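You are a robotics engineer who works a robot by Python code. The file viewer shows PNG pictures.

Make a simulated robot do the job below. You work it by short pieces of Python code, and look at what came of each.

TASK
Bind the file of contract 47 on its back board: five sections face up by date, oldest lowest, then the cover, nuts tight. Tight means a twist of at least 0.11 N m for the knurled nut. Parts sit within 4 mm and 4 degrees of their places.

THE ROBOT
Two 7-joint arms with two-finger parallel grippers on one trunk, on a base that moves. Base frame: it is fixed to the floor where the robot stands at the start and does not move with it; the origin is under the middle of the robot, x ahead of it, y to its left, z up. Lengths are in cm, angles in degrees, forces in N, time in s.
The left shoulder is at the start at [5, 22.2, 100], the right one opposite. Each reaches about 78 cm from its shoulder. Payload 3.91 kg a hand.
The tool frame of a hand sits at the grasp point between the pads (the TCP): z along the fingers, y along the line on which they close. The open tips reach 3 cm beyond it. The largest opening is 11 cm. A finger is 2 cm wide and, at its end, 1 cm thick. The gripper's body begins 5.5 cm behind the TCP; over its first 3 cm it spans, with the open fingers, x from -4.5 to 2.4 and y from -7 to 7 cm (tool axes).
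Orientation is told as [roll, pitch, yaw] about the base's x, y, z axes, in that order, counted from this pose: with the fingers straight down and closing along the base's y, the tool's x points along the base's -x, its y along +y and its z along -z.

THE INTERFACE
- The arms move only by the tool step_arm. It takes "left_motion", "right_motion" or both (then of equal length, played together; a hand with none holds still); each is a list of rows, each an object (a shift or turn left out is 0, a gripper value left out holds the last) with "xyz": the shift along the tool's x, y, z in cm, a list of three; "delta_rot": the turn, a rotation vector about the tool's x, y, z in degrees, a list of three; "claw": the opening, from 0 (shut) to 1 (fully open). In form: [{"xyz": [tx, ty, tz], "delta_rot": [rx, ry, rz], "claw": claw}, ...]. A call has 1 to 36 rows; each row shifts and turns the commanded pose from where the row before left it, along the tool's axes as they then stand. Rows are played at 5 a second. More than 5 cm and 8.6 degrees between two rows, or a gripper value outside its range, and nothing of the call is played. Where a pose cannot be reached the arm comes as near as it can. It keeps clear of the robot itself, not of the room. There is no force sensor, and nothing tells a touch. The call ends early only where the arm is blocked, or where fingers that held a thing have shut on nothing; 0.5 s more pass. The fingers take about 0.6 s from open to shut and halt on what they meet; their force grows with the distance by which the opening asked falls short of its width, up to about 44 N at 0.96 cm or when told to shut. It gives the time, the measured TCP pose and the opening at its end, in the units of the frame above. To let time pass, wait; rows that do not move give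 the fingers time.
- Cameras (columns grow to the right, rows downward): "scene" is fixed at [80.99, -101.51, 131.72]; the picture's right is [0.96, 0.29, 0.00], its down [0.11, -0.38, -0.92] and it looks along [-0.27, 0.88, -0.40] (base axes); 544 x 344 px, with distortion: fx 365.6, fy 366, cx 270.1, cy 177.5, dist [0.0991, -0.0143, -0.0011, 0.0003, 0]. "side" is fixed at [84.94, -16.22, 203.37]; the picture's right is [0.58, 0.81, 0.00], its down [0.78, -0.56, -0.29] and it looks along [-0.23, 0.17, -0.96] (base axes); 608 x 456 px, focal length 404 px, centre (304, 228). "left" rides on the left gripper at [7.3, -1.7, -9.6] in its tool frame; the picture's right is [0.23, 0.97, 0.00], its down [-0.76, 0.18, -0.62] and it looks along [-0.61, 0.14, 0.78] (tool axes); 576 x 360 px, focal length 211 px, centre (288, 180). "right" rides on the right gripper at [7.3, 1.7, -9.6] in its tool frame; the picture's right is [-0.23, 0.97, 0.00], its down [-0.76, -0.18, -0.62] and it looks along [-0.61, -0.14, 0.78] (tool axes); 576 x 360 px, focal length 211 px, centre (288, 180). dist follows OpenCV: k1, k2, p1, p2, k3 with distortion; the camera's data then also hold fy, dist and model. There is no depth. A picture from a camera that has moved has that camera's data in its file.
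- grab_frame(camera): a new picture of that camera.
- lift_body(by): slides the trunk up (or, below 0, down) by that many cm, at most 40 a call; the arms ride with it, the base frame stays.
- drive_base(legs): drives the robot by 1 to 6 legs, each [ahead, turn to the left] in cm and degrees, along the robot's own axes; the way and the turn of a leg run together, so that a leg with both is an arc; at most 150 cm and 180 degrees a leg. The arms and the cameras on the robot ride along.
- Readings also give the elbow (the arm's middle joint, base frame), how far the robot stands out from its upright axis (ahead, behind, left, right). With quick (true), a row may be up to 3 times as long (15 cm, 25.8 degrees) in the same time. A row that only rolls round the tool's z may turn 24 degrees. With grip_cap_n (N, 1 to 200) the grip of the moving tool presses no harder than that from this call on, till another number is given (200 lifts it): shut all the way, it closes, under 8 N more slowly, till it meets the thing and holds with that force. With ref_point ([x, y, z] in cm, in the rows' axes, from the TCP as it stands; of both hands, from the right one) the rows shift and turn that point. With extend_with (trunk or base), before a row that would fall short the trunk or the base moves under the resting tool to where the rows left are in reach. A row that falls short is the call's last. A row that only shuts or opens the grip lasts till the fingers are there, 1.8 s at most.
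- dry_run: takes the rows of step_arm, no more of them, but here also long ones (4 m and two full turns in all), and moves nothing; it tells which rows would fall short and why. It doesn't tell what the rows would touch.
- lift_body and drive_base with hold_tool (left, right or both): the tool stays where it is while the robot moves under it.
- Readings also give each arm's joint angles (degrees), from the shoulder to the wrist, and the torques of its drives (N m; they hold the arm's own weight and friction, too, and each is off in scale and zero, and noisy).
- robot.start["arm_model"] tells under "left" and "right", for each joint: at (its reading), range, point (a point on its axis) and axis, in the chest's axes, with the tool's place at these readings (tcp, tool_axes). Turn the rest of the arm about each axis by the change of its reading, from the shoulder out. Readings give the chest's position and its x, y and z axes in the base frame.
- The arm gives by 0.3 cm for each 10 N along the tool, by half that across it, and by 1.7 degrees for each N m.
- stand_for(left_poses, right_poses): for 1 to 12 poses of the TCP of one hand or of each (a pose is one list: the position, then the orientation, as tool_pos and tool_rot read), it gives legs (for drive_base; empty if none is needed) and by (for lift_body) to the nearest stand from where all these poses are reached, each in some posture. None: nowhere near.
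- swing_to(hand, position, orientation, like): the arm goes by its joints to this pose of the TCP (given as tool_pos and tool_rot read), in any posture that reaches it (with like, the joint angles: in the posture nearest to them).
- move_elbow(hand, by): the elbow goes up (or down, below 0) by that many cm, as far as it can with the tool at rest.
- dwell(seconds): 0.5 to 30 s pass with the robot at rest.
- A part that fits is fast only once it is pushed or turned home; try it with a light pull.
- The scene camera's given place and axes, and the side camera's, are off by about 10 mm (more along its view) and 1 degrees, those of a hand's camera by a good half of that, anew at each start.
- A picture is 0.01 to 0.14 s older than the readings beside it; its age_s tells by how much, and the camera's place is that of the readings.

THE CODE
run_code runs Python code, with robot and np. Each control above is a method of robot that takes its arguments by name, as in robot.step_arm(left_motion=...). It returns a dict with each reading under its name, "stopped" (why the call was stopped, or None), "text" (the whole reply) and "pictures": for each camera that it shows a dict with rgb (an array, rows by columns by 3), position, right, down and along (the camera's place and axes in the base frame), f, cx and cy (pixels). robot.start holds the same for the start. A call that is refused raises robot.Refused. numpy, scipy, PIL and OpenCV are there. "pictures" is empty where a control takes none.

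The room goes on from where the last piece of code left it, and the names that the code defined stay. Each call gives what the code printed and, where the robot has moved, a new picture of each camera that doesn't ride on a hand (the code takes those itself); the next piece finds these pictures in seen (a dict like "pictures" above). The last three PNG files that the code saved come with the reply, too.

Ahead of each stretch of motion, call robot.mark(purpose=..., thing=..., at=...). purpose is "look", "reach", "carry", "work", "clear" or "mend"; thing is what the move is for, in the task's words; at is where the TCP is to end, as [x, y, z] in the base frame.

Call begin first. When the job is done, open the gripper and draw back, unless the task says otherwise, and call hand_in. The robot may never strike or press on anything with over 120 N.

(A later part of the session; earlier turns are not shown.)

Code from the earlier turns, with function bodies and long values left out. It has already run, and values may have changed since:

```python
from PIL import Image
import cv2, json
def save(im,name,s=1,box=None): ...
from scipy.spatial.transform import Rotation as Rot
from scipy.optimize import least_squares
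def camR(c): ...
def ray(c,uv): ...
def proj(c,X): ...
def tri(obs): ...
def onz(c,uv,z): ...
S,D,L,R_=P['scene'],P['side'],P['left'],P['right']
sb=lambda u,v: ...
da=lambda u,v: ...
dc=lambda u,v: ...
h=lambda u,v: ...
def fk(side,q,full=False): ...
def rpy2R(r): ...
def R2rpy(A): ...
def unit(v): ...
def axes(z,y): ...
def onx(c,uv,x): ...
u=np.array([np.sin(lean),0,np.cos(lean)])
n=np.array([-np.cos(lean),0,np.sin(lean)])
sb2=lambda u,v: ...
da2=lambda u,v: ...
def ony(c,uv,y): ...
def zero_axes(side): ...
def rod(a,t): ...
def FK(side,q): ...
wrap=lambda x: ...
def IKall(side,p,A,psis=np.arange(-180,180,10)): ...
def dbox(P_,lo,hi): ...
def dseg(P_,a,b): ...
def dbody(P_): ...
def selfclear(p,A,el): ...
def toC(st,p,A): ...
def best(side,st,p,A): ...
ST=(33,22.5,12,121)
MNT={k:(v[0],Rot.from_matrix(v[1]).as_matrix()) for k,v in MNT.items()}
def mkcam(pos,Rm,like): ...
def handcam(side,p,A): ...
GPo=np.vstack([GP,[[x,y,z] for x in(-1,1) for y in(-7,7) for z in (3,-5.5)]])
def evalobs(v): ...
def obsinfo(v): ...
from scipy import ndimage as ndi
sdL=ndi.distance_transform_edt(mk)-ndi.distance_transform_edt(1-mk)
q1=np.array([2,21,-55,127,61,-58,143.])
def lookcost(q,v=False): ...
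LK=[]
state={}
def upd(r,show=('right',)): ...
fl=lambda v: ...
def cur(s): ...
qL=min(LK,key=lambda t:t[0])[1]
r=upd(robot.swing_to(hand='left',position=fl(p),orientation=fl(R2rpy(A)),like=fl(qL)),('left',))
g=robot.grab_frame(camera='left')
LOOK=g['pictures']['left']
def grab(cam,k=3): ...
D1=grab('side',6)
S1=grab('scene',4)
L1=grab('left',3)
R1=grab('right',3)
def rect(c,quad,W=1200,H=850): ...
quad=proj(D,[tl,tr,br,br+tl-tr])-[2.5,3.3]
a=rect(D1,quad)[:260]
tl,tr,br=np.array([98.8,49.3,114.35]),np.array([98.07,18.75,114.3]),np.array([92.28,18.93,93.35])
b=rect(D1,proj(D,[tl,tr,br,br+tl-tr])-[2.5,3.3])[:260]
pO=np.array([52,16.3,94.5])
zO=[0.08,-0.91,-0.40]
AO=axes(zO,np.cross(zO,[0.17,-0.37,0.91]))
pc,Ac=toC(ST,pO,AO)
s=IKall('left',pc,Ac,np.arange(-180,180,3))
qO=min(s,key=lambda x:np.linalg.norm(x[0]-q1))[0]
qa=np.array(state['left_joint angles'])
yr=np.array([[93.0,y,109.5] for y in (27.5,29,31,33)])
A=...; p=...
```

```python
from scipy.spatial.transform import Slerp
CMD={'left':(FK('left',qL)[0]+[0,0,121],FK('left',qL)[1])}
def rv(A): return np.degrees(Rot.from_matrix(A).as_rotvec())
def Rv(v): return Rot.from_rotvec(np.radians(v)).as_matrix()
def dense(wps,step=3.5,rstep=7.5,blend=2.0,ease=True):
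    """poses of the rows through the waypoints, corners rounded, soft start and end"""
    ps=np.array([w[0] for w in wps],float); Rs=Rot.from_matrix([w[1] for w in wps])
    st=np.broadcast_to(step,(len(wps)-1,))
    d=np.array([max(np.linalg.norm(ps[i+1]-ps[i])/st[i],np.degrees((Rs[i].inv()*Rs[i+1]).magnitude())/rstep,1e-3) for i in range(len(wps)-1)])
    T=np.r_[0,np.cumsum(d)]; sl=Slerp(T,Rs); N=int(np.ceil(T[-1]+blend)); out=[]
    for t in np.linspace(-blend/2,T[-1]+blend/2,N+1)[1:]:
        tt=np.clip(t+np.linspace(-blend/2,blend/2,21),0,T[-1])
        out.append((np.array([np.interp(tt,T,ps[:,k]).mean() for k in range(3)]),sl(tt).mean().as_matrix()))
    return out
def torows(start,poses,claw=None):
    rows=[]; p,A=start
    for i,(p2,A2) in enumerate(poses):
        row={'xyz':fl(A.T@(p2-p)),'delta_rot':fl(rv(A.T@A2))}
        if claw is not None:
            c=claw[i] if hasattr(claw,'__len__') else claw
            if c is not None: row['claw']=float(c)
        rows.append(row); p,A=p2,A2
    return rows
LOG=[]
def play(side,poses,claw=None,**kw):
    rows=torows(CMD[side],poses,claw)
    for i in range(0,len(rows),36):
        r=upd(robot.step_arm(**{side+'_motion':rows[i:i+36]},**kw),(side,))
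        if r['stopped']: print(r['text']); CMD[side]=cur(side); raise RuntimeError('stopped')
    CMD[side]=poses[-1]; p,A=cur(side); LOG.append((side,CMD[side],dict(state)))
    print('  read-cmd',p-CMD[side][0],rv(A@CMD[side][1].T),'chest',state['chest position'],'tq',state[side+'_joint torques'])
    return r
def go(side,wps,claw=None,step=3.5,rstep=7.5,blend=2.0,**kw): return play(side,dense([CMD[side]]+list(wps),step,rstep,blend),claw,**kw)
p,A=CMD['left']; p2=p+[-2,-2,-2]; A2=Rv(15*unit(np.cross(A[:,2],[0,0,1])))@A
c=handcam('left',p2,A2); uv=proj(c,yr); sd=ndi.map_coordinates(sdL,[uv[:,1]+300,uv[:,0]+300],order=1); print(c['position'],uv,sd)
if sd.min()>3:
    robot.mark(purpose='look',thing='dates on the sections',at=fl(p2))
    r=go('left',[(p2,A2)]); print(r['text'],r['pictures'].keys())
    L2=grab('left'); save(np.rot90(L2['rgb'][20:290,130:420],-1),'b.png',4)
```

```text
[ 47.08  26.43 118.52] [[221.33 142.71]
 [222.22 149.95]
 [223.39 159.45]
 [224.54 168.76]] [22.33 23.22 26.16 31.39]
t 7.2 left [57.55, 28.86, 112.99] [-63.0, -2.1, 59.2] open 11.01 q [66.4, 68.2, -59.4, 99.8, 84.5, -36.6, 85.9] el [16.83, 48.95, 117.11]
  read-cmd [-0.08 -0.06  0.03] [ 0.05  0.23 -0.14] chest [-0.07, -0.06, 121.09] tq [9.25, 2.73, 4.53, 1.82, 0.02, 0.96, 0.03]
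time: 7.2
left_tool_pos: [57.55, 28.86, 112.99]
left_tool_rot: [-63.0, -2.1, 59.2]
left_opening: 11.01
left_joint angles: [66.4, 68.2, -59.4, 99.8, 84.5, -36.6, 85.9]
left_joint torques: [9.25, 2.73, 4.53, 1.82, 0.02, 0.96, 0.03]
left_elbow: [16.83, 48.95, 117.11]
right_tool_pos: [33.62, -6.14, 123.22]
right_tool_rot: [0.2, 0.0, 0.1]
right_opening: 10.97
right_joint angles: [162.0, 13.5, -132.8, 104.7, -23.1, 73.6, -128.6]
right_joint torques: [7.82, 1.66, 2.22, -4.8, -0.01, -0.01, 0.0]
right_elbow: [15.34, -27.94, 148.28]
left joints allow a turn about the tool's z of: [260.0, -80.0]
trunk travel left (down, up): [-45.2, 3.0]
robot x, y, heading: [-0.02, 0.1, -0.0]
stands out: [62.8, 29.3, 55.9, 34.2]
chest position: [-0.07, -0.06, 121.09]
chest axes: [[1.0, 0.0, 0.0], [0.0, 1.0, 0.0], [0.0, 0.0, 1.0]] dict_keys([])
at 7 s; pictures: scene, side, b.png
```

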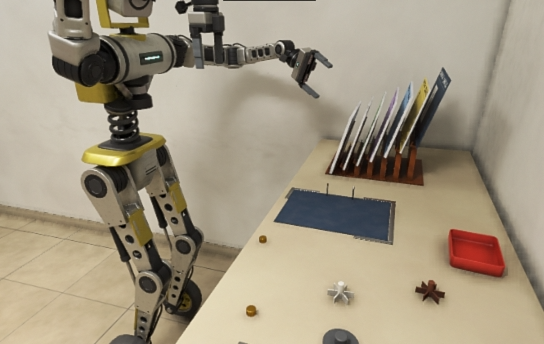

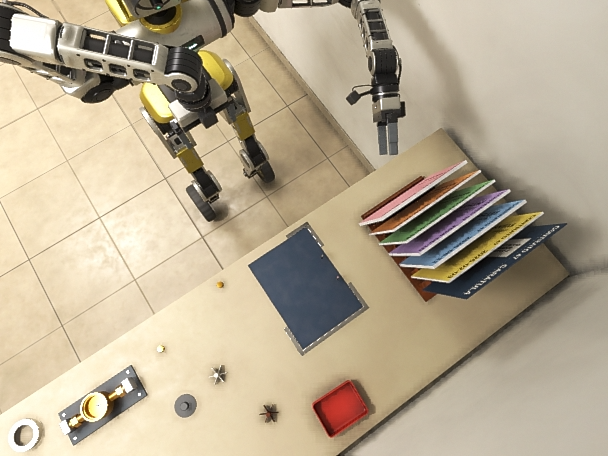

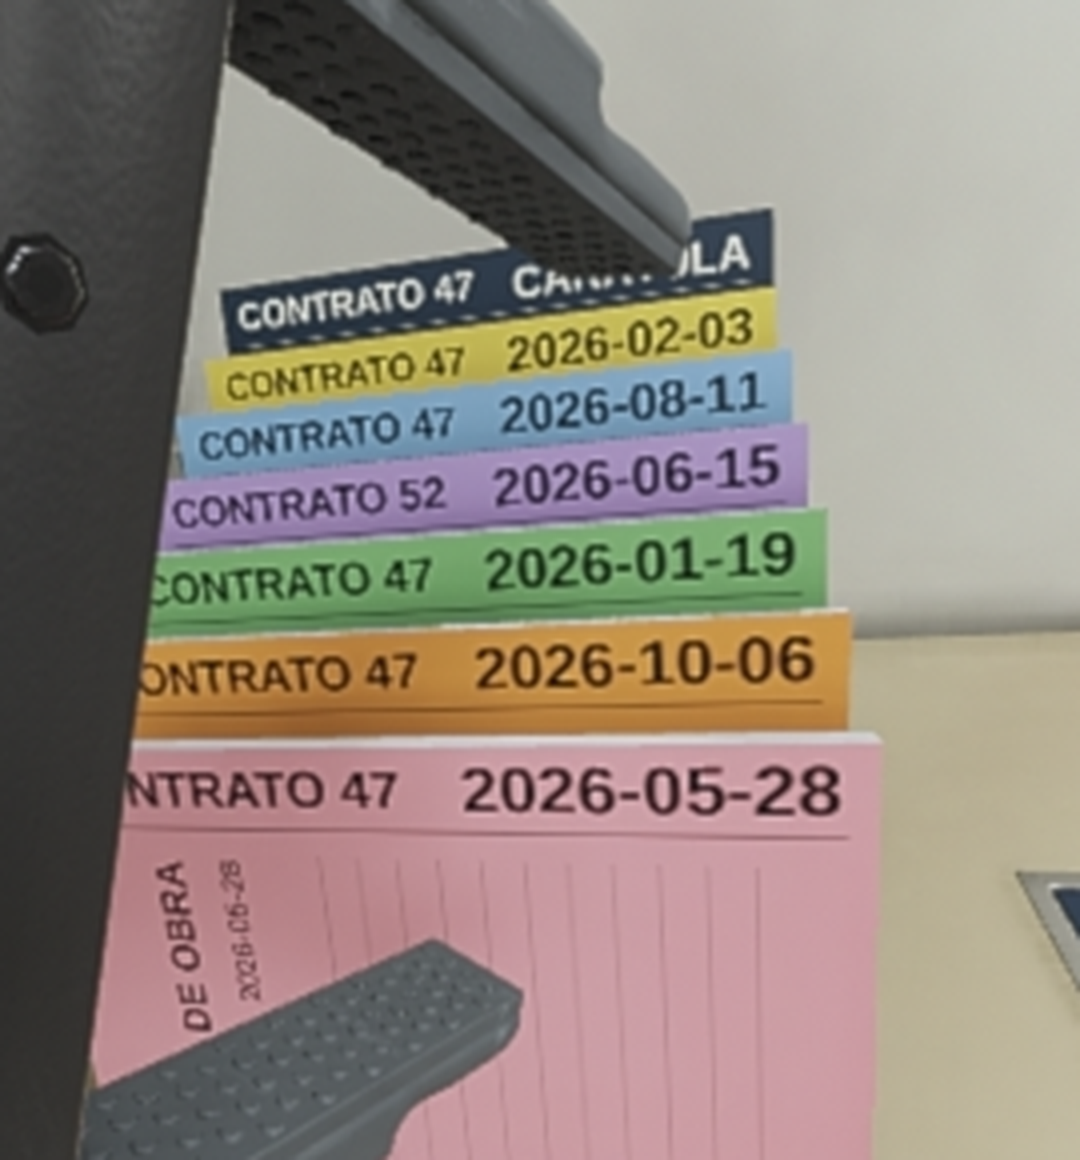

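```python
pO=np.array([52.8,16.3,94.5])
pc,Ac=toC(ST,pO,AO); s=IKall('left',pc,Ac,np.arange(-180,180,3)); x=min(s,key=lambda x:np.linalg.norm(x[0]-[4,21,-57,130,51,-57,150])); qO=x[0]; print(qO,x[2],selfclear(pc,Ac,x[2]))
Ar=axes([0,1,0],-n); pR=np.array([75,3,98.])
pc2,Ac2=toC(ST,pR,Ar); s=IKall('right',pc2,Ac2,np.arange(-180,180,3)); x=min(s,key=lambda x:np.linalg.norm(x[0]-[15,60,-55,85,0,65,-120])); qR=x[0]; print(qR,x[2],pc2)
robot.mark(purpose='look',thing='posts of the back board',at=fl(pc+[0,0,121]))
r=upd(robot.swing_to(hand='left',position=fl(pc+[0,0,121]),orientation=fl(R2rpy(Ac)),like=fl(qO)),('left',))
robot.mark(purpose='reach',thing='oldest section (green)',at=fl(pc2+[0,0,121]))
r=upd(robot.swing_to(hand='right',position=fl(pc2+[0,0,121]),orientation=fl(R2rpy(Ac2)),like=fl(qR)),('right',))
print(r['text'])
L3=grab('left'); R3=grab('right'); save(L3['rgb'],'a.png',2); save(R3['rgb'],'b.png',2)
```

```text
[  2.89  20.86 -56.05 129.61  52.29 -56.81 150.5 ] [  7.55  31.27 -28.32] 3.5385914654879382
[  18.7    76.19  -51.46   91.89   -1.97   67.26 -108.72] [  8.95 -50.76  -7.77] [ 37.03 -27.81 -23.  ]
t 10.0 left [18.01, -10.22, 94.4] [18.0, 65.0, 102.5] open 11.01 q [2.2, 20.4, -55.4, 129.5, 52.5, -57.6, 149.9] el [7.51, 30.93, 92.77]
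t 15.3 right [36.92, -27.78, 98.1] [-89.8, 75.2, 168.5] open 10.97 q [18.1, 75.9, -50.8, 91.7, -2.5, 67.4, -108.5] el [8.85, -50.73, 113.41]
time: 15.3
left_tool_pos: [18.05, -10.2, 94.4]
left_tool_rot: [17.9, 65.0, 102.3]
left_opening: 11.01
left_joint angles: [2.3, 20.5, -55.4, 129.3, 52.7, -57.5, 149.7]
left_joint torques: [2.91, -2.13, -0.14, 6.13, 0.58, 0.73, 0.02]
left_elbow: [7.26, 31.06, 92.6]
right_tool_pos: [36.92, -27.78, 98.1]
right_tool_rot: [-89.8, 75.2, 168.5]
right_opening: 10.97
right_joint angles: [18.1, 75.9, -50.8, 91.7, -2.5, 67.4, -108.5]
right_joint torques: [6.0, 9.15, 5.72, 1.65, 0.77, 0.59, -0.01]
right_elbow: [8.85, -50.73, 113.41]
trunk travel left (down, up): [-45.2, 3.0]
robot x, y, heading: [-0.02, 0.1, -0.0]
stands out: [44.0, 29.3, 37.9, 56.6]
chest position: [0.1, -0.06, 121.21]
chest axes: [[1.0, 0.0, 0.0], [0.0, 1.0, 0.0], [0.0, 0.0, 1.0]]
at 15 s; pictures: scene, side, a.png, b.png
```

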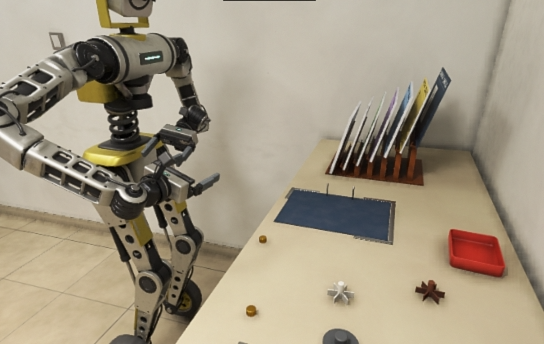

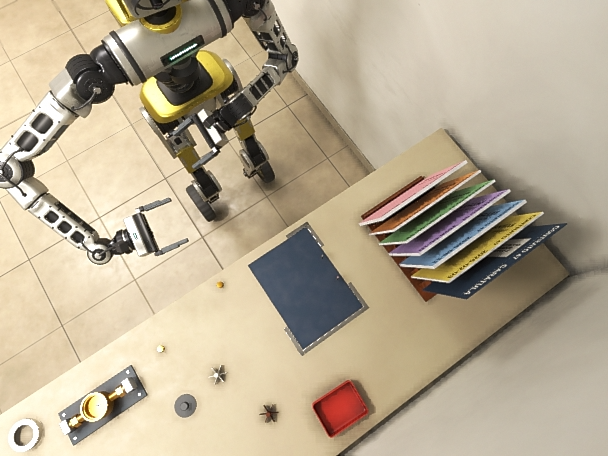

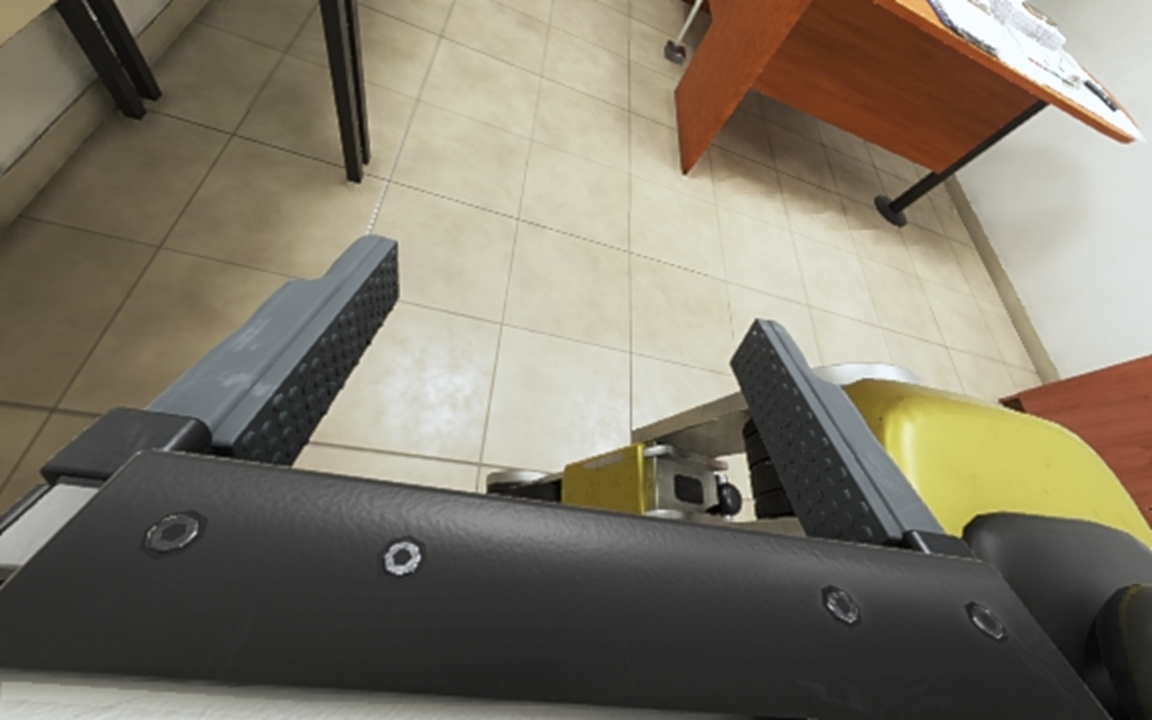

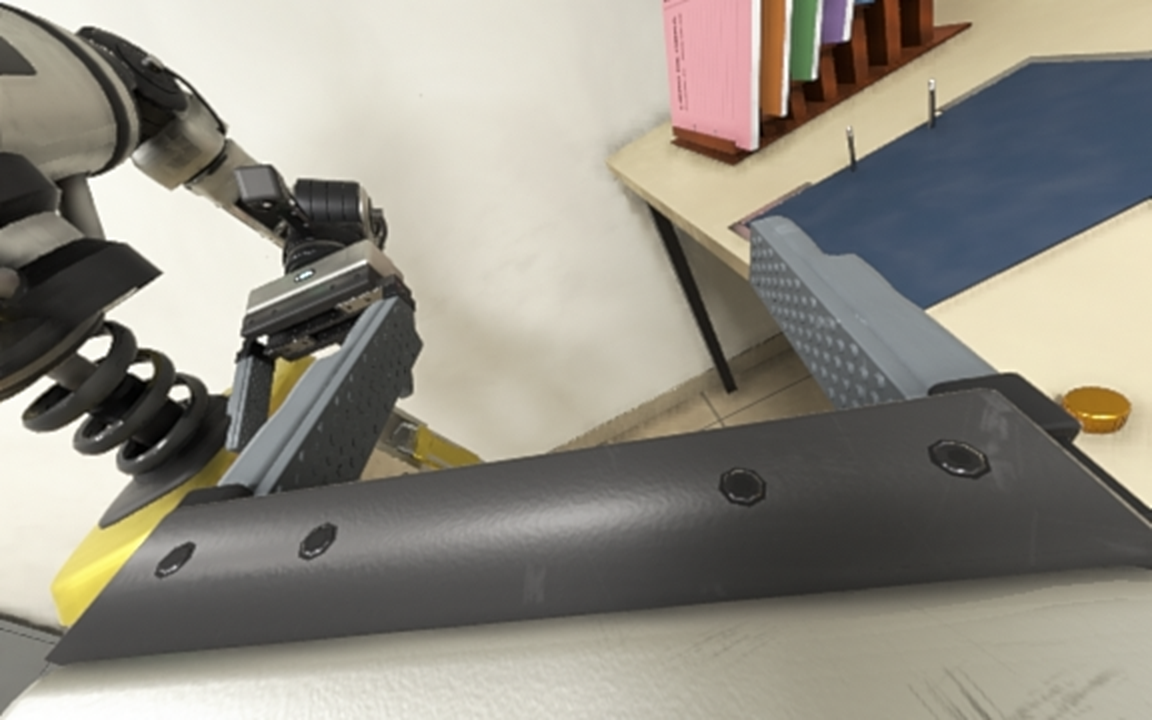

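```python
CMD['right']=(pc2+[0,0,121],Ac2); CMD['left']=(pc+[0,0,121],Ac)
def emu(p,A,st=ST):
    a,b=toC(st,p,A); return a+[0,0,121],b
Ap=axes([1,0,0],[0,0,-1]); Y=np.array([0,1.,0])
def dry(side,wps,start=None):
    rows=torows(start or CMD[side],wps); r=robot.dry_run(**{side+'_motion':rows}); return r
def gp(i): return np.array([68.5+4.42*i,20.2,91.7+1.93*i])
pl=[(np.array([56.5,-6,88.]),Ap),(np.array([56.5,-6,82.3]),Ap),(np.array([51.5,-6,82.3]),Ap),(np.array([51.5,-6,92]),Ap)]
for nm,w in [('green',[gp(2),gp(2)+u,gp(2)+u-31*Y]),('yellow',[gp(5),gp(5)+20*u-5*Y]),('cover',[gp(6)-5*Y,gp(6),gp(6)+14*u-2*Y]),('pink',[gp(0),gp(0)+2*u,gp(0)+5*u-31*Y])]:
    r=dry('right',[emu(p,Ar) for p in w]+[emu(*x) for x in pl]); print(nm,r['text']); 
print(r.keys())
```

```text
green every row is in reach
yellow every row is in reach
cover every row is in reach
pink every row is in reach
dict_keys(['stopped', 'text', 'every row is in reach', 'pictures'])
at 15 s; pictures: scene, side
```

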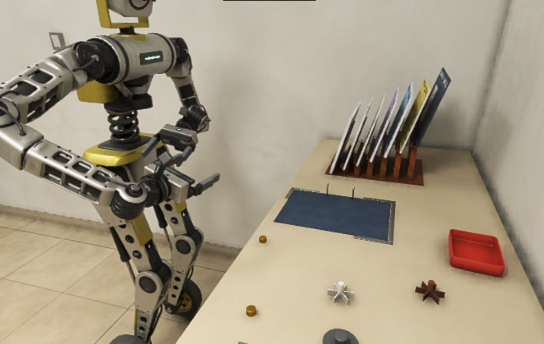

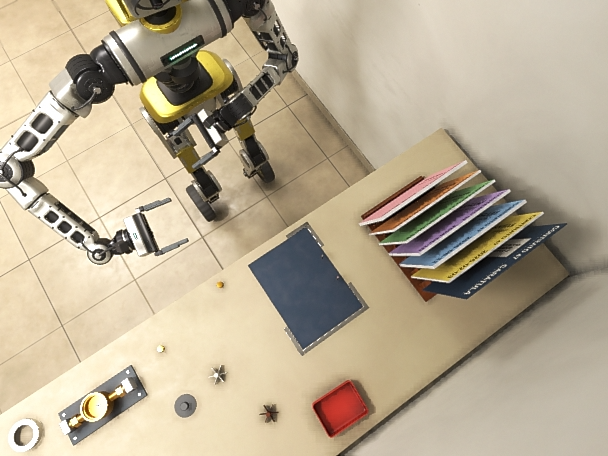

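```python
def simlegs(legs,s0=(0,0,0)):
    x,y,hd=s0; out=[]
    for L_,T_ in legs:
        for k in range(40):
            hd+=T_/80; x+=L_/40*np.cos(np.radians(hd)); y+=L_/40*np.sin(np.radians(hd)); hd+=T_/80; out.append((x,y,hd))
    return np.array(out)
HP=np.vstack([CMD[s][0]+GPo@CMD[s][1].T for s in CMD])
for a in (57,62,66,70,75,80):
    r=least_squares(lambda v:simlegs([[0,a],[v[0],12-a],[v[1],0]])[-1,:2]-[33,22.5],[30,5]); legs=[[0,a],[r.x[0],12-a],[r.x[1],0]]
    cl=min(dbox(HP@rod([0,0,1],np.radians(t[2])).T+[t[0],t[1],0],[69,19.3,80],[100,50,115]).min() for t in simlegs(legs))
    print(a,r.x,round(cl,1))
```

```text
57 [40.62  0.39] 2.7
62 [37.    4.47] 3.0
66 [34.63  7.23] 3.6
70 [32.62  9.63] 4.3
75 [30.5  12.24] 5.3
80 [28.74 14.5 ] 6.3
at 15 s; pictures: none, as the robot has not moved
```

```python
robot.mark(purpose='reach',thing='oldest section (green)',at=fl(pR))
r=upd(robot.drive_base(legs=[[0,76]])); s0=r['robot x, y, heading']; print(s0)
rr=least_squares(lambda v:simlegs([[v[0],12-s0[2]],[v[1],0]],s0)[-1,:2]-[33,22.5],[30,5]); legs=[[float(rr.x[0]),12-s0[2]],[float(rr.x[1]),0]]
cl=min(dbox(HP@rod([0,0,1],np.radians(t[2])).T+[t[0],t[1],0],[69,19.3,80],[100,50,115]).min() for t in simlegs(legs,s0)); print(legs,cl)
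if cl>4:
    r=upd(robot.drive_base(legs=legs),('left','right')); print(r['text'])
    L4=grab('left'); R4=grab('right'); D4=grab('side'); S4=grab('scene'); save(L4['rgb'],'a.png',2.5); save(R4['rgb'],'b.png',2.5)
```

```text
t 19.0 right [36.47, 28.6, 97.94] [-89.7, 75.0, -116.6] open 10.97 q [18.2, 75.8, -50.7, 91.6, -2.6, 67.4, -108.4] el [51.08, -4.43, 113.05]
[-0.1, -0.07, 74.9]
[[30.63730607929501, -62.900000000000006], [12.224765677566182, 0]] 5.344381359638017
t 23.2 left [52.48, 16.27, 94.45] [17.8, 64.9, 114.9] open 11.01 q [1.9, 20.4, -55.4, 129.4, 52.0, -57.3, 150.0] el [32.9, 54.46, 92.69]
t 23.2 right [74.86, 3.23, 97.87] [-89.6, 75.0, -179.3] open 10.97 q [18.2, 75.7, -50.7, 91.6, -2.6, 67.4, -108.4] el [52.3, -25.12, 113.1]
time: 23.2
left_tool_pos: [52.48, 16.27, 94.45]
left_tool_rot: [17.8, 64.9, 114.9]
left_opening: 11.01
left_joint angles: [1.9, 20.4, -55.4, 129.4, 52.0, -57.3, 150.0]
left_joint torques: [2.71, -2.47, -0.24, 6.23, 0.61, 0.77, 0.01]
left_elbow: [32.9, 54.46, 92.69]
right_tool_pos: [74.86, 3.23, 97.87]
right_tool_rot: [-89.6, 75.0, -179.3]
right_opening: 10.97
right_joint angles: [18.2, 75.7, -50.7, 91.6, -2.6, 67.4, -108.4]
right_joint torques: [6.23, 9.05, 5.72, 1.48, 0.75, 0.58, -0.01]
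right_elbow: [52.3, -25.12, 113.1]
trunk travel left (down, up): [-45.3, 2.9]
robot x, y, heading: [32.77, 22.38, 12.3]
stands out: [44.1, 29.3, 37.8, 56.5]
chest position: [32.77, 22.43, 121.11]
chest axes: [[0.9775, 0.2108, -0.0004], [-0.2108, 0.9775, 0.0], [0.0004, 0.0001, 1.0]]
at 23 s; pictures: scene, side, a.png, b.png
```

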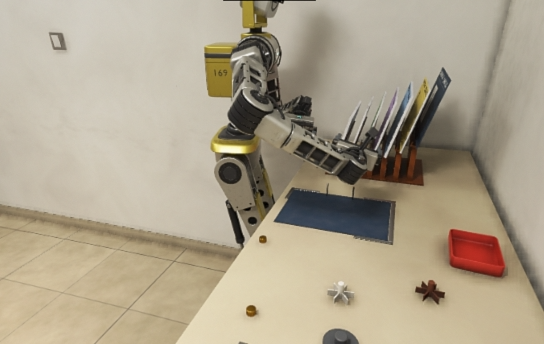

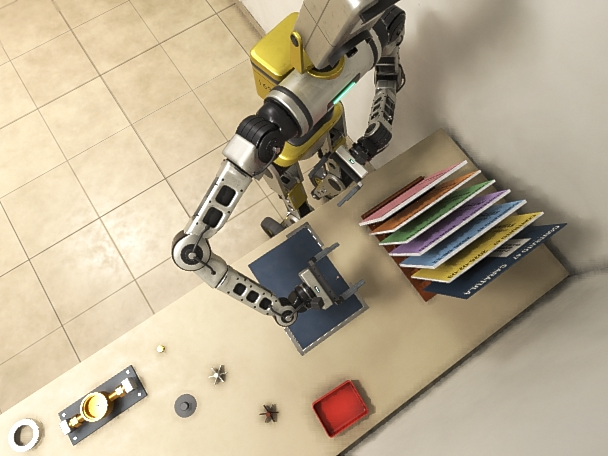

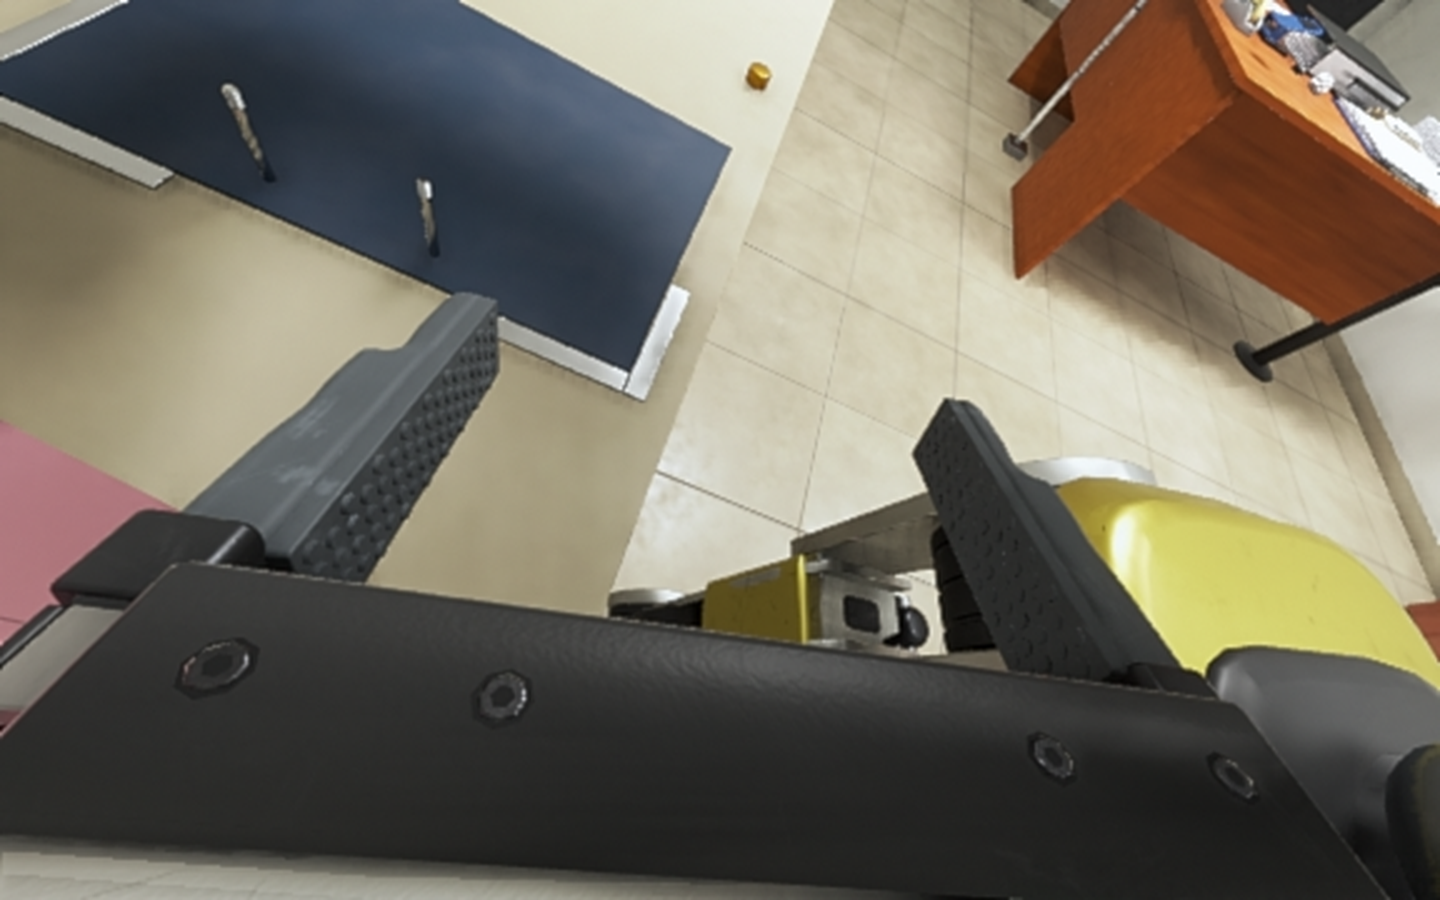

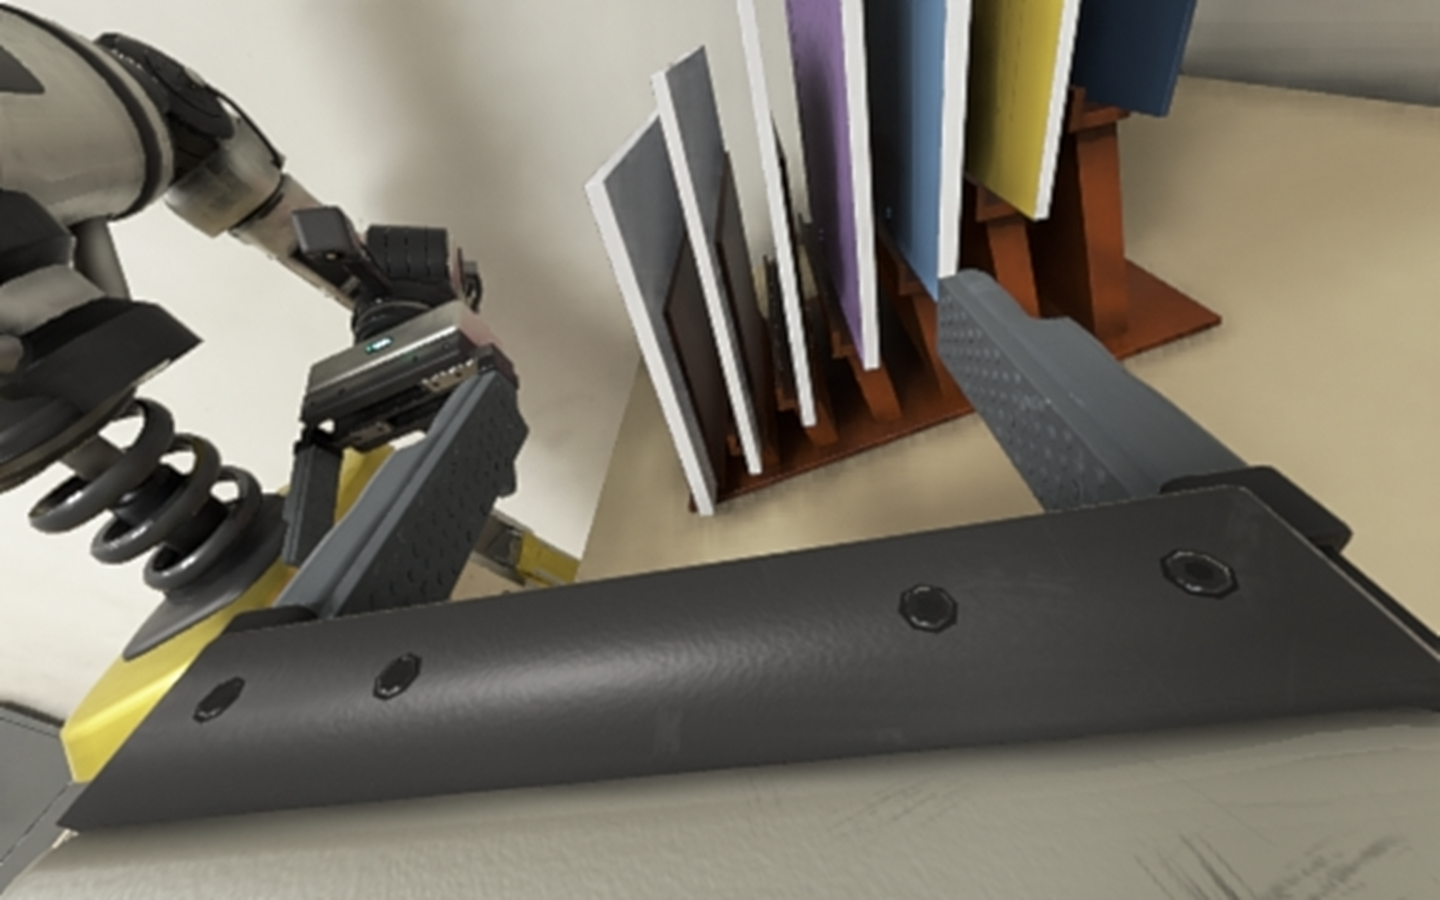

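```python
L['name']='left'; R_['name']='right'
L['tool']=(np.array(robot.start['left_tool_pos']),rpy2R(robot.start['left_tool_rot'])); R_['tool']=(np.array(robot.start['right_tool_pos']),rpy2R(robot.start['right_tool_rot']))
for c in (L,L1,L2,L3,L4,R_,R1,R3,R4):
    p,A=c['tool']; print(c['name'],A.T@(c['position']-p),rv(A.T@camR(c)@MNT[c['name']][1].T))
V=dict(S=S1,D=D1,L0=L,R0=R_,L1=L1,L2=L2,R3=R3,L4=L4,R4=R4)
l2=lambda X,Y_:(130+Y_/4,290-X/4); h2=lambda a,b:(a/2,b/2)
NAMES=['pink','orange','green','purple','blue','yellow','cover']
O=[]
def add(v,f,d):
    for k,uv in d.items(): O.append((v,k,np.array(f(*uv))))
add('L1',h,{'pink TRf':(740,87),'pink BRf':(1040,93),'pink TLf':(800,640),'orange TRf':(646,117),'orange TLf':(724,626),'green TRf':(569,140),'green TLf':(661,617),'purple TRf':(499,161),'purple TLf':(605,609),'blue TRf':(440,178),'blue TLf':(553,603),'yellow TRf':(388,195),'yellow TLf':(506,593),'cover TRf':(319,203),'cover TLf':(451,595),'pink H1':(1022,283),'pink H2':(1017,401),'fNL':(759,17)})
add('L2',l2,{'pink TRf':(883,743),'orange TRf':(852,613),'green TRf':(827,509),'purple TRf':(808,423),'blue TRf':(792,351),'yellow TRf':(778,290),'cover TRf':(774,208),'cover TLf':(221,291),'yellow TLf':(204,361),'blue TLf':(177,419),'fNL':(1016,872)})
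add('R4',h,{'pink TRf':(585,187),'pink BRf':(698,516),'pink TRb':(603,184),'pink BRb':(714,514),'orange TRf':(651,76),'orange TRb':(665,73),'orange TLb':(705,45),'orange BRf':(749,474),'orange BRb':(761,472),'green BRf':(803,426),'green BRb':(815,423),'purple BRf':(864,370),'purple BRb':(879,367),'yellow BRf':(1034,220),'yellow BRb':(1049,217),'cover BRf':(1162,117),'rFR':(1221,320)})
add('R3',h2,{'p1t':(849,127),'p1b':(854,171),'p2t':(932,79),'p2b':(932,127),'pink BRf':(750,151),'green BRf':(814,81),'purple BRf':(845,42),'rFR':(972,23),'fNL':(729,228),'fFL':(1027,57),'tc':(607,158)})
add('L4',h,{'p1t':(422,180),'p1b':(435,254),'p2t':(227,85),'p2b':(270,179),'bNR':(732,149),'fNL':(643,400),'nut1':(758,76)})
add('S',sb,{'bNR':(169,857),'fNL':(262,687),'fFL':(779,757),'fFR':(764,972),'nut1':(114,945),'p1t':(441,665),'p2t':(569,682),'p1b':(436,726),'p2b':(564,746),'pink BRf':(446,617),'pink TRf':(552,336),'yellow TLf':(927,136),'yellow TRf':(947,205),'yellow BRf':(798,514),'cover TLf':(1015,86),'cover TRb':(1056,152),'rFR':(918,676),'tc':(408,445),'green BRf':(579,579),'purple BRf':(647,557),'blue BRf':(718,536),'orange BRf':(513,599)})
add('S',h,{'nut2':(628,776)})
add('D',dc,{'bNR':(472,262),'fNL':(708,87),'fFL':(957,430),'fFR':(691,623),'nut1':(360,338),'nut2':(123,594)})
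add('D',da,{'pink BRf':(95,518),'pink TRf':(208,490),'pink TLf':(630,201),'yellow TLf':(1014,459),'yellow TRf':(545,805),'yellow BRf':(357,782),'cover TLf':(1136,516),'cover TRf':(634,895),'cover BRf':(415,850),'rFR':(432,910),'tc':(514,40),'green BRf':(194,620),'green TLf':(772,298),'blue BRf':(297,721),'blue TLf':(928,398),'purple BRf':(245,668),'orange BRf':(145,570)})
add('L0',h,{'bNR':(271,291),'fNL':(554,341),'fFL':(537,568),'nut1':(130,266),'p1t':(500,472),'p2t':(499,528),'p1b':(515,442),'p2b':(513,497),'pink BRf':(668,465),'pink BLf':(929,515),'pink H1':(768,493),'pink H2':(840,507),'tc':(1108,452)})
add('R0',h,{'bNR':(671,371),'fNL':(882,323),'nut1':(585,392),'pink BLf':(1294,341)})
FREE={'fNL':[54.6,6.9,80.3],'fFL':[87.6,6,80.3],'fFR':[87,-17.7,80.3],'bNR':[55.2,-16.6,80.3],'nut1':[55.2,-26.8,80.9],'nut2':[61,-50,80.7],'p1t':[67.6,3,84.4],'p2t':[75.6,3,84.4],'p1b':[67.6,3,80.3],'p2b':[75.6,3,80.3],'rFR':[96.5,21.7,80.3],'tc':[53,65,80]}
def secR(lean,yaw):
    l=np.radians(lean); return rod([0,0,1],np.radians(yaw))@np.array([[np.sin(l),0,np.cos(l)],[0,1,0],[-np.cos(l),0,np.sin(l)]]).T
class PV:
    def __init__(s): s.v={}; s.pr={}
    def add(s,k,val,sig=None): s.v[k]=np.array(val,float); s.pr[k]=(np.array(val,float),None if sig is None else np.array(sig,float))
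    def solve(s,fun,keys=None,**kw):
        keys=keys or list(s.v); sz=[s.v[k].size for k in keys]; ix=np.r_[0,np.cumsum(sz)]
        def un(x): d=dict(s.v); d.update({k:x[ix[i]:ix[i+1]] for i,k in enumerate(keys)}); return d
        def f(x):
            d=un(x); e=fun(d); e=np.sign(e)*np.sqrt(8*(np.sqrt(1+e*e/4)-1)+1e-18)
            return np.concatenate([e]+[(d[k]-s.pr[k][0])/s.pr[k][1] for k in keys if s.pr[k][1] is not None])
        r=least_squares(f,np.concatenate([s.v[k] for k in keys]),**kw); s.v=un(r.x)
        sd=np.sqrt(np.diag(np.linalg.pinv(r.jac.T@r.jac))); s.sd={k:sd[ix[i]:ix[i+1]] for i,k in enumerate(keys)}; return r
B=PV()
for k in('scene','side'): B.add(k,[0]*6,[1.2]*3+[1]*3)
for k in('left','right'): B.add(k,[0]*6,[.5]*3+[.6]*3)
for k,c in V.items():
    if c['name'] in MNT: B.add('v'+k,[0]*6,[.1]*3+[.12]*3)
for i,k in enumerate(NAMES): B.add(k,[68.8+4.42*i,34.4,91.6+1.93*i,15,-1.3,.6 if i<6 else .3],[3,3,3,2,1,.3])
B.add('dim',[21,29.7,1.2],[.1,.1,.3]); B.add('cdim',[21.6,30.5,1.4],[.6,.6,.3])
for k,v in FREE.items(): B.add(k,v,[5,5,5])
def toolof(c):
    if 'tl' not in c:
        m=MNT[c['name']]; A=Rot.from_matrix(camR(c)@m[1].T).as_matrix(); p=c['position']-A@m[0]
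        ts=[(p,A),c['tool']]; c['tl']=(np.mean([t[0] for t in ts],0),Rot.from_matrix([t[1] for t in ts]).mean().as_matrix())
    return c['tl']
def cal(c,d=None,e=None):
    d=d or B.v; m=d[c['name']]
    if c['name'] in MNT:
        p,A=toolof(c)
        if e is not None: p=p+e[:3]; A=Rv(e[3:])@A
        return mkcam(p+A@(MNT[c['name']][0]+m[:3]),A@Rv(m[3:])@MNT[c['name']][1],c)
    return mkcam(c['position']+m[:3],Rv(m[3:])@camR(c),c)
def secpose(d,k): s=d[k]; return s[:3],secR(s[3],s[4]),s[5],d['cdim' if k=='cover' else 'dim']
def pt(d,k):
    if ' ' not in k: return d[k]
    nm,c=k.split(); o,Rs,t,(H,W,e)=secpose(d,nm)
    if c[0]=='H': return o+Rs@[-H/2+e,-4 if c[1]=='1' else 4,t/2]
    return o+Rs@[H/2*(1 if c[0]=='T' else -1),W/2*(1 if c[1]=='L' else -1),t/2*(1 if c[2]=='f' else -1)]
def cams(d): return {k:cal(c,d,d.get('v'+k)) for k,c in V.items()}
def fpts(d,C=None):
    C=C or cams(d); e=[(proj(C[v],pt(d,k))-uv)/.5 for v,k,uv in O]
    e.append(np.r_[d['p1t'][:2]-d['p1b'][:2],d['p2t'][:2]-d['p2b'][:2],d['p1t'][2]-d['p2t'][2],np.linalg.norm(d['p1t']-d['p2t'])-8,d['nut1'][2]-d['nut2'][2]]/.02)
    e.append(np.array([d[k][2]-d['bNR'][2] for k in('fNL','fFL','fFR','p1b','p2b')])/.06)
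    return np.concatenate(e)
r=B.solve(fpts); print(r.cost,len(r.fun))
for k in B.v: print(k,B.v[k],'+-',B.sd[k])
C=cams(B.v)
for v,k,uv in O:
    e=proj(C[v],pt(B.v,k))-uv
    if np.linalg.norm(e)>.9: print(v,k,e)
```

```text
left [ 7.21 -1.78 -9.8 ] [ 0.06  0.19 -0.03]
left [ 7.11 -1.66 -9.61] [ 0.07 -0.1  -0.08]
left [ 7.21 -1.89 -9.53] [0.11 0.07 0.09]
left [ 7.57 -1.85 -9.59] [ 0.1  -0.09  0.  ]
left [ 7.31 -1.85 -9.56] [ 0.07  0.15 -0.08]
right [ 7.34  1.7  -9.39] [ 0.03 -0.08  0.03]
right [ 7.45  1.69 -9.49] [ 0.01 -0.09  0.03]
right [ 7.07  1.85 -9.59] [-0.29  0.    0.22]
right [ 7.19  1.7  -9.77] [ 0.12 -0.02  0.03]
2467.594262563194 416
scene [ 0.58 -1.22  0.46  0.11  0.15  0.79] +- [0.45 0.32 0.39 0.16 0.2  0.18]
side [-0.18 -2.06  0.66  0.44 -0.4  -0.08] +- [0.49 0.36 0.26 0.16 0.22 0.15]
left [-0.52 -0.66  0.32 -0.48  0.52 -0.81] +- [0.14 0.15 0.13 0.15 0.17 0.12]
right [-0.47  0.21 -0.01  0.41  0.16 -0.1 ] +- [0.14 0.19 0.15 0.16 0.14 0.15]
vL0 [ 0.15  0.05 -0.12 -0.2  -0.07  0.03] +- [0.09 0.09 0.09 0.1  0.11 0.1 ]
vR0 [ 0.06  0.04  0.06 -0.   -0.11  0.08] +- [0.09 0.09 0.09 0.11 0.11 0.11]
vL1 [-0.01 -0.08 -0.1  -0.03  0.07 -0.06] +- [0.07 0.07 0.07 0.1  0.1  0.1 ]
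vL2 [-0.24  0.    0.17 -0.09  0.22 -0.09] +- [0.08 0.07 0.08 0.1  0.11 0.1 ]
vR3 [ 0.05 -0.03  0.01  0.03  0.05 -0.05] +- [0.09 0.09 0.09 0.11 0.1  0.1 ]
vL4 [ 0.05 -0.04 -0.09  0.17 -0.08 -0.11] +- [0.09 0.09 0.09 0.11 0.11 0.11]
vR4 [-0.08  0.07  0.04  0.1   0.02  0.03] +- [0.09 0.09 0.09 0.1  0.11 0.11]
pink [68.15 33.74 91.86 15.89 -1.08  0.93] +- [0.11 0.1  0.1  0.2  0.19 0.07]
orange [72.86 33.58 93.84 15.26 -1.1   0.59] +- [0.12 0.11 0.1  0.23 0.22 0.05]
green [77.28 33.51 95.81 15.04 -1.24  0.64] +- [0.13 0.11 0.11 0.45 0.32 0.09]
purple [81.67 33.4  97.82 15.67 -0.97  0.76] +- [0.15 0.11 0.11 0.57 0.42 0.08]
blue [85.88 33.33 99.89 15.16 -1.03  0.6 ] +- [0.2  0.12 0.12 0.67 0.45 0.3 ]
yellow [ 90.55  33.2  101.76  15.12  -1.08   0.61] +- [0.14 0.12 0.11 0.35 0.26 0.07]
cover [ 95.17  33.07 104.36  15.14  -1.26   0.11] +- [0.17 0.13 0.12 0.41 0.27 0.17]
dim [20.97 29.83  1.16] +- [0.06 0.07 0.11]
cdim [22.07 30.73  1.4 ] +- [0.09 0.12 0.3 ]
fNL [63.33 11.33 80.11] +- [0.26 0.16 0.14]
fFL [87.55  5.97 80.24] +- [0.16 0.14 0.13]
fFR [ 86.99 -18.74  80.21] +- [0.18 0.18 0.13]
bNR [ 55.29 -16.91  80.21] +- [0.13 0.14 0.12]
nut1 [ 55.49 -27.13  80.73] +- [0.14 0.16 0.15]
nut2 [ 61.3  -51.24  80.73] +- [0.21 0.21 0.15]
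p1t [67.21  3.52 84.82] +- [0.11 0.11 0.11]
p2t [75.22  3.31 84.83] +- [0.11 0.11 0.11]
p1b [67.2   3.52 80.22] +- [0.11 0.11 0.12]
p2b [75.22  3.31 80.24] +- [0.12 0.11 0.12]
rFR [96.22 20.77 80.48] +- [0.16 0.16 0.17]
tc [53.95 64.99 79.8 ] +- [0.17 0.3  0.25]
L1 pink BRf [-1.39  1.15]
L1 pink H1 [-1.22  0.02]
L1 fNL [125.64 -29.44]
L2 fNL [125.51 -23.03]
R4 pink BRb [-1.34  0.03]
R3 green BRf [-0.48 -0.88]
R3 fNL [ 23.87 -24.66]
R3 tc [-0.8   0.79]
L4 p1t [ 0.55 -0.9 ]
L4 p2t [ 1.   -0.12]
L4 fNL [-83.24   1.12]
S fNL [27.86 -2.08]
S p2t [0.91 0.06]
S p1b [0.64 0.95]
S pink BRf [-1.44 -0.61]
S pink TRf [-1.36  1.08]
S yellow TLf [ 0.15 -1.  ]
D fNL [29.29 13.11]
D fFL [ 0.96 -0.09]
D pink BRf [-0.9  -0.58]
L0 fNL [17.19 34.9 ]
L0 fFL [-0.67  0.77]
L0 p1t [1.48 0.26]
L0 p2t [ 1.18 -0.05]
L0 p1b [1.01 0.73]
L0 pink BRf [-0.66 -1.31]
L0 pink BLf [-0.96 -0.59]
L0 pink H1 [-0.48 -0.82]
L0 pink H2 [-1.08 -0.89]
R0 fNL [16.5  24.11]
at 23 s; pictures: none, as the robot has not moved
```

```python
O=[(v,'fFL' if (k=='fNL' and v in('L1','L2')) else k,uv) for v,k,uv in O]
r=B.solve(fpts); print(r.cost,len(r.fun))
for k in B.v: print(k,B.v[k],'+-',B.sd[k])
C=cams(B.v)
for v,k,uv in O:
    e=proj(C[v],pt(B.v,k))-uv
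    if np.linalg.norm(e)>.9: print(v,k,e)
def overlay(c,name,segs=(),dots=(),box=None,s=3,col=(255,0,0)):
    H_,W_=c['rgb'].shape[:2]; box=box or (0,0,W_,H_)
    I=np.array(Image.fromarray(np.clip(c['rgb'],0,255).astype(np.uint8)).crop(box).resize(((box[2]-box[0])*s,(box[3]-box[1])*s),Image.BICUBIC))
    def tp(X): return np.round((((np.atleast_2d(proj(c,X))-box[:2])*s-.5).clip(-1e5,1e5))*16).astype(np.int32)
    for a,b in segs:
        X=np.linspace(a,b,30); X=X[(X-c['position'])@c['along']>1]
        if len(X)>1: cv2.polylines(I,[tp(X)],False,col,1,cv2.LINE_AA,4)
    for X in dots: cv2.circle(I,tuple(int(t) for t in tp(X)[0]),24,(0,255,255),-1,cv2.LINE_AA,4)
    if name: Image.fromarray(I).save(name)
    return I
overlay(C['L4'],'a.png',box=(70,20,200,115),s=10)
overlay(C['R3'],'b.png',box=(405,25,495,100),s=12)
overlay(C['R3'],'c.png',box=(520,180,576,230),s=14)
```

```text
49.66762020377349 416
scene [-0.31 -0.95  0.78 -0.08  0.15  0.48] +- [0.42 0.3  0.38 0.16 0.18 0.17]
side [-0.42 -0.77  0.6  -0.07 -0.35 -0.37] +- [0.46 0.35 0.25 0.16 0.21 0.14]
left [-0.39 -0.09  0.93 -0.08 -0.05 -0.4 ] +- [0.13 0.13 0.11 0.13 0.15 0.12]
right [-0.65 -0.12  0.39  0.08  0.21 -0.16] +- [0.13 0.16 0.14 0.15 0.14 0.14]
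vL0 [-0.01 -0.02 -0.03 -0.08  0.05 -0.05] +- [0.09 0.09 0.09 0.1  0.11 0.1 ]
vR0 [ 0.01 -0.02  0.01  0.01 -0.03  0.01] +- [0.09 0.09 0.09 0.11 0.11 0.11]
vL1 [ 0.02 -0.01 -0.02 -0.02  0.09  0.07] +- [0.07 0.07 0.07 0.09 0.1  0.09]
vL2 [ 0.    0.07  0.01 -0.03 -0.03  0.02] +- [0.08 0.07 0.08 0.1  0.1  0.1 ]
vR3 [-0.03 -0.03  0.03 -0.    0.05 -0.  ] +- [0.09 0.09 0.09 0.1  0.1  0.1 ]
vL4 [-0.01 -0.03  0.02  0.02 -0.01 -0.07] +- [0.09 0.09 0.09 0.11 0.11 0.11]
vR4 [ 0.03  0.06 -0.04  0.05 -0.04  0.  ] +- [0.09 0.09 0.09 0.1  0.11 0.11]
pink [68.24 33.92 91.67 15.39 -1.27  0.87] +- [0.11 0.1  0.1  0.19 0.18 0.06]
orange [72.85 33.79 93.66 15.24 -1.42  0.6 ] +- [0.11 0.1  0.1  0.22 0.21 0.05]
green [77.25 33.72 95.62 14.91 -1.56  0.65] +- [0.12 0.11 0.1  0.45 0.33 0.09]
purple [81.61 33.59 97.64 15.45 -1.23  0.77] +- [0.14 0.11 0.1  0.57 0.41 0.08]
blue [85.8  33.53 99.71 15.02 -1.54  0.6 ] +- [0.2  0.11 0.11 0.68 0.45 0.3 ]
yellow [ 90.48  33.38 101.6   14.92  -1.37   0.63] +- [0.13 0.11 0.1  0.34 0.26 0.07]
cover [ 95.08  33.26 104.2   14.89  -1.47   0.09] +- [0.16 0.12 0.11 0.4  0.27 0.16]
dim [20.92 29.62  1.22] +- [0.05 0.07 0.09]
cdim [22.07 30.53  1.4 ] +- [0.09 0.12 0.3 ]
fNL [54.31  6.64 80.3 ] +- [0.1  0.1  0.11]
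fFL [87.17  5.86 80.37] +- [0.13 0.11 0.11]
fFR [ 86.59 -18.65  80.34] +- [0.17 0.18 0.12]
bNR [ 54.95 -16.68  80.36] +- [0.12 0.13 0.11]
nut1 [ 55.11 -26.89  80.76] +- [0.13 0.15 0.14]
nut2 [ 60.69 -50.97  80.76] +- [0.2  0.2  0.14]
p1t [66.74  3.34 84.96] +- [0.1  0.1  0.11]
p2t [74.74  3.1  84.97] +- [0.11 0.1  0.11]
p1b [66.74  3.34 80.4 ] +- [0.1  0.1  0.11]
p2b [74.74  3.1  80.41] +- [0.11 0.1  0.11]
rFR [96.03 20.78 80.48] +- [0.16 0.16 0.16]
tc [54.19 64.67 79.7 ] +- [0.16 0.28 0.24]
R3 green BRf [-0.77 -0.53]
S pink TRf [-0.74  1.4 ]
S yellow TLf [ 0.22 -0.98]
at 23 s; pictures: a.png, b.png, c.png
```

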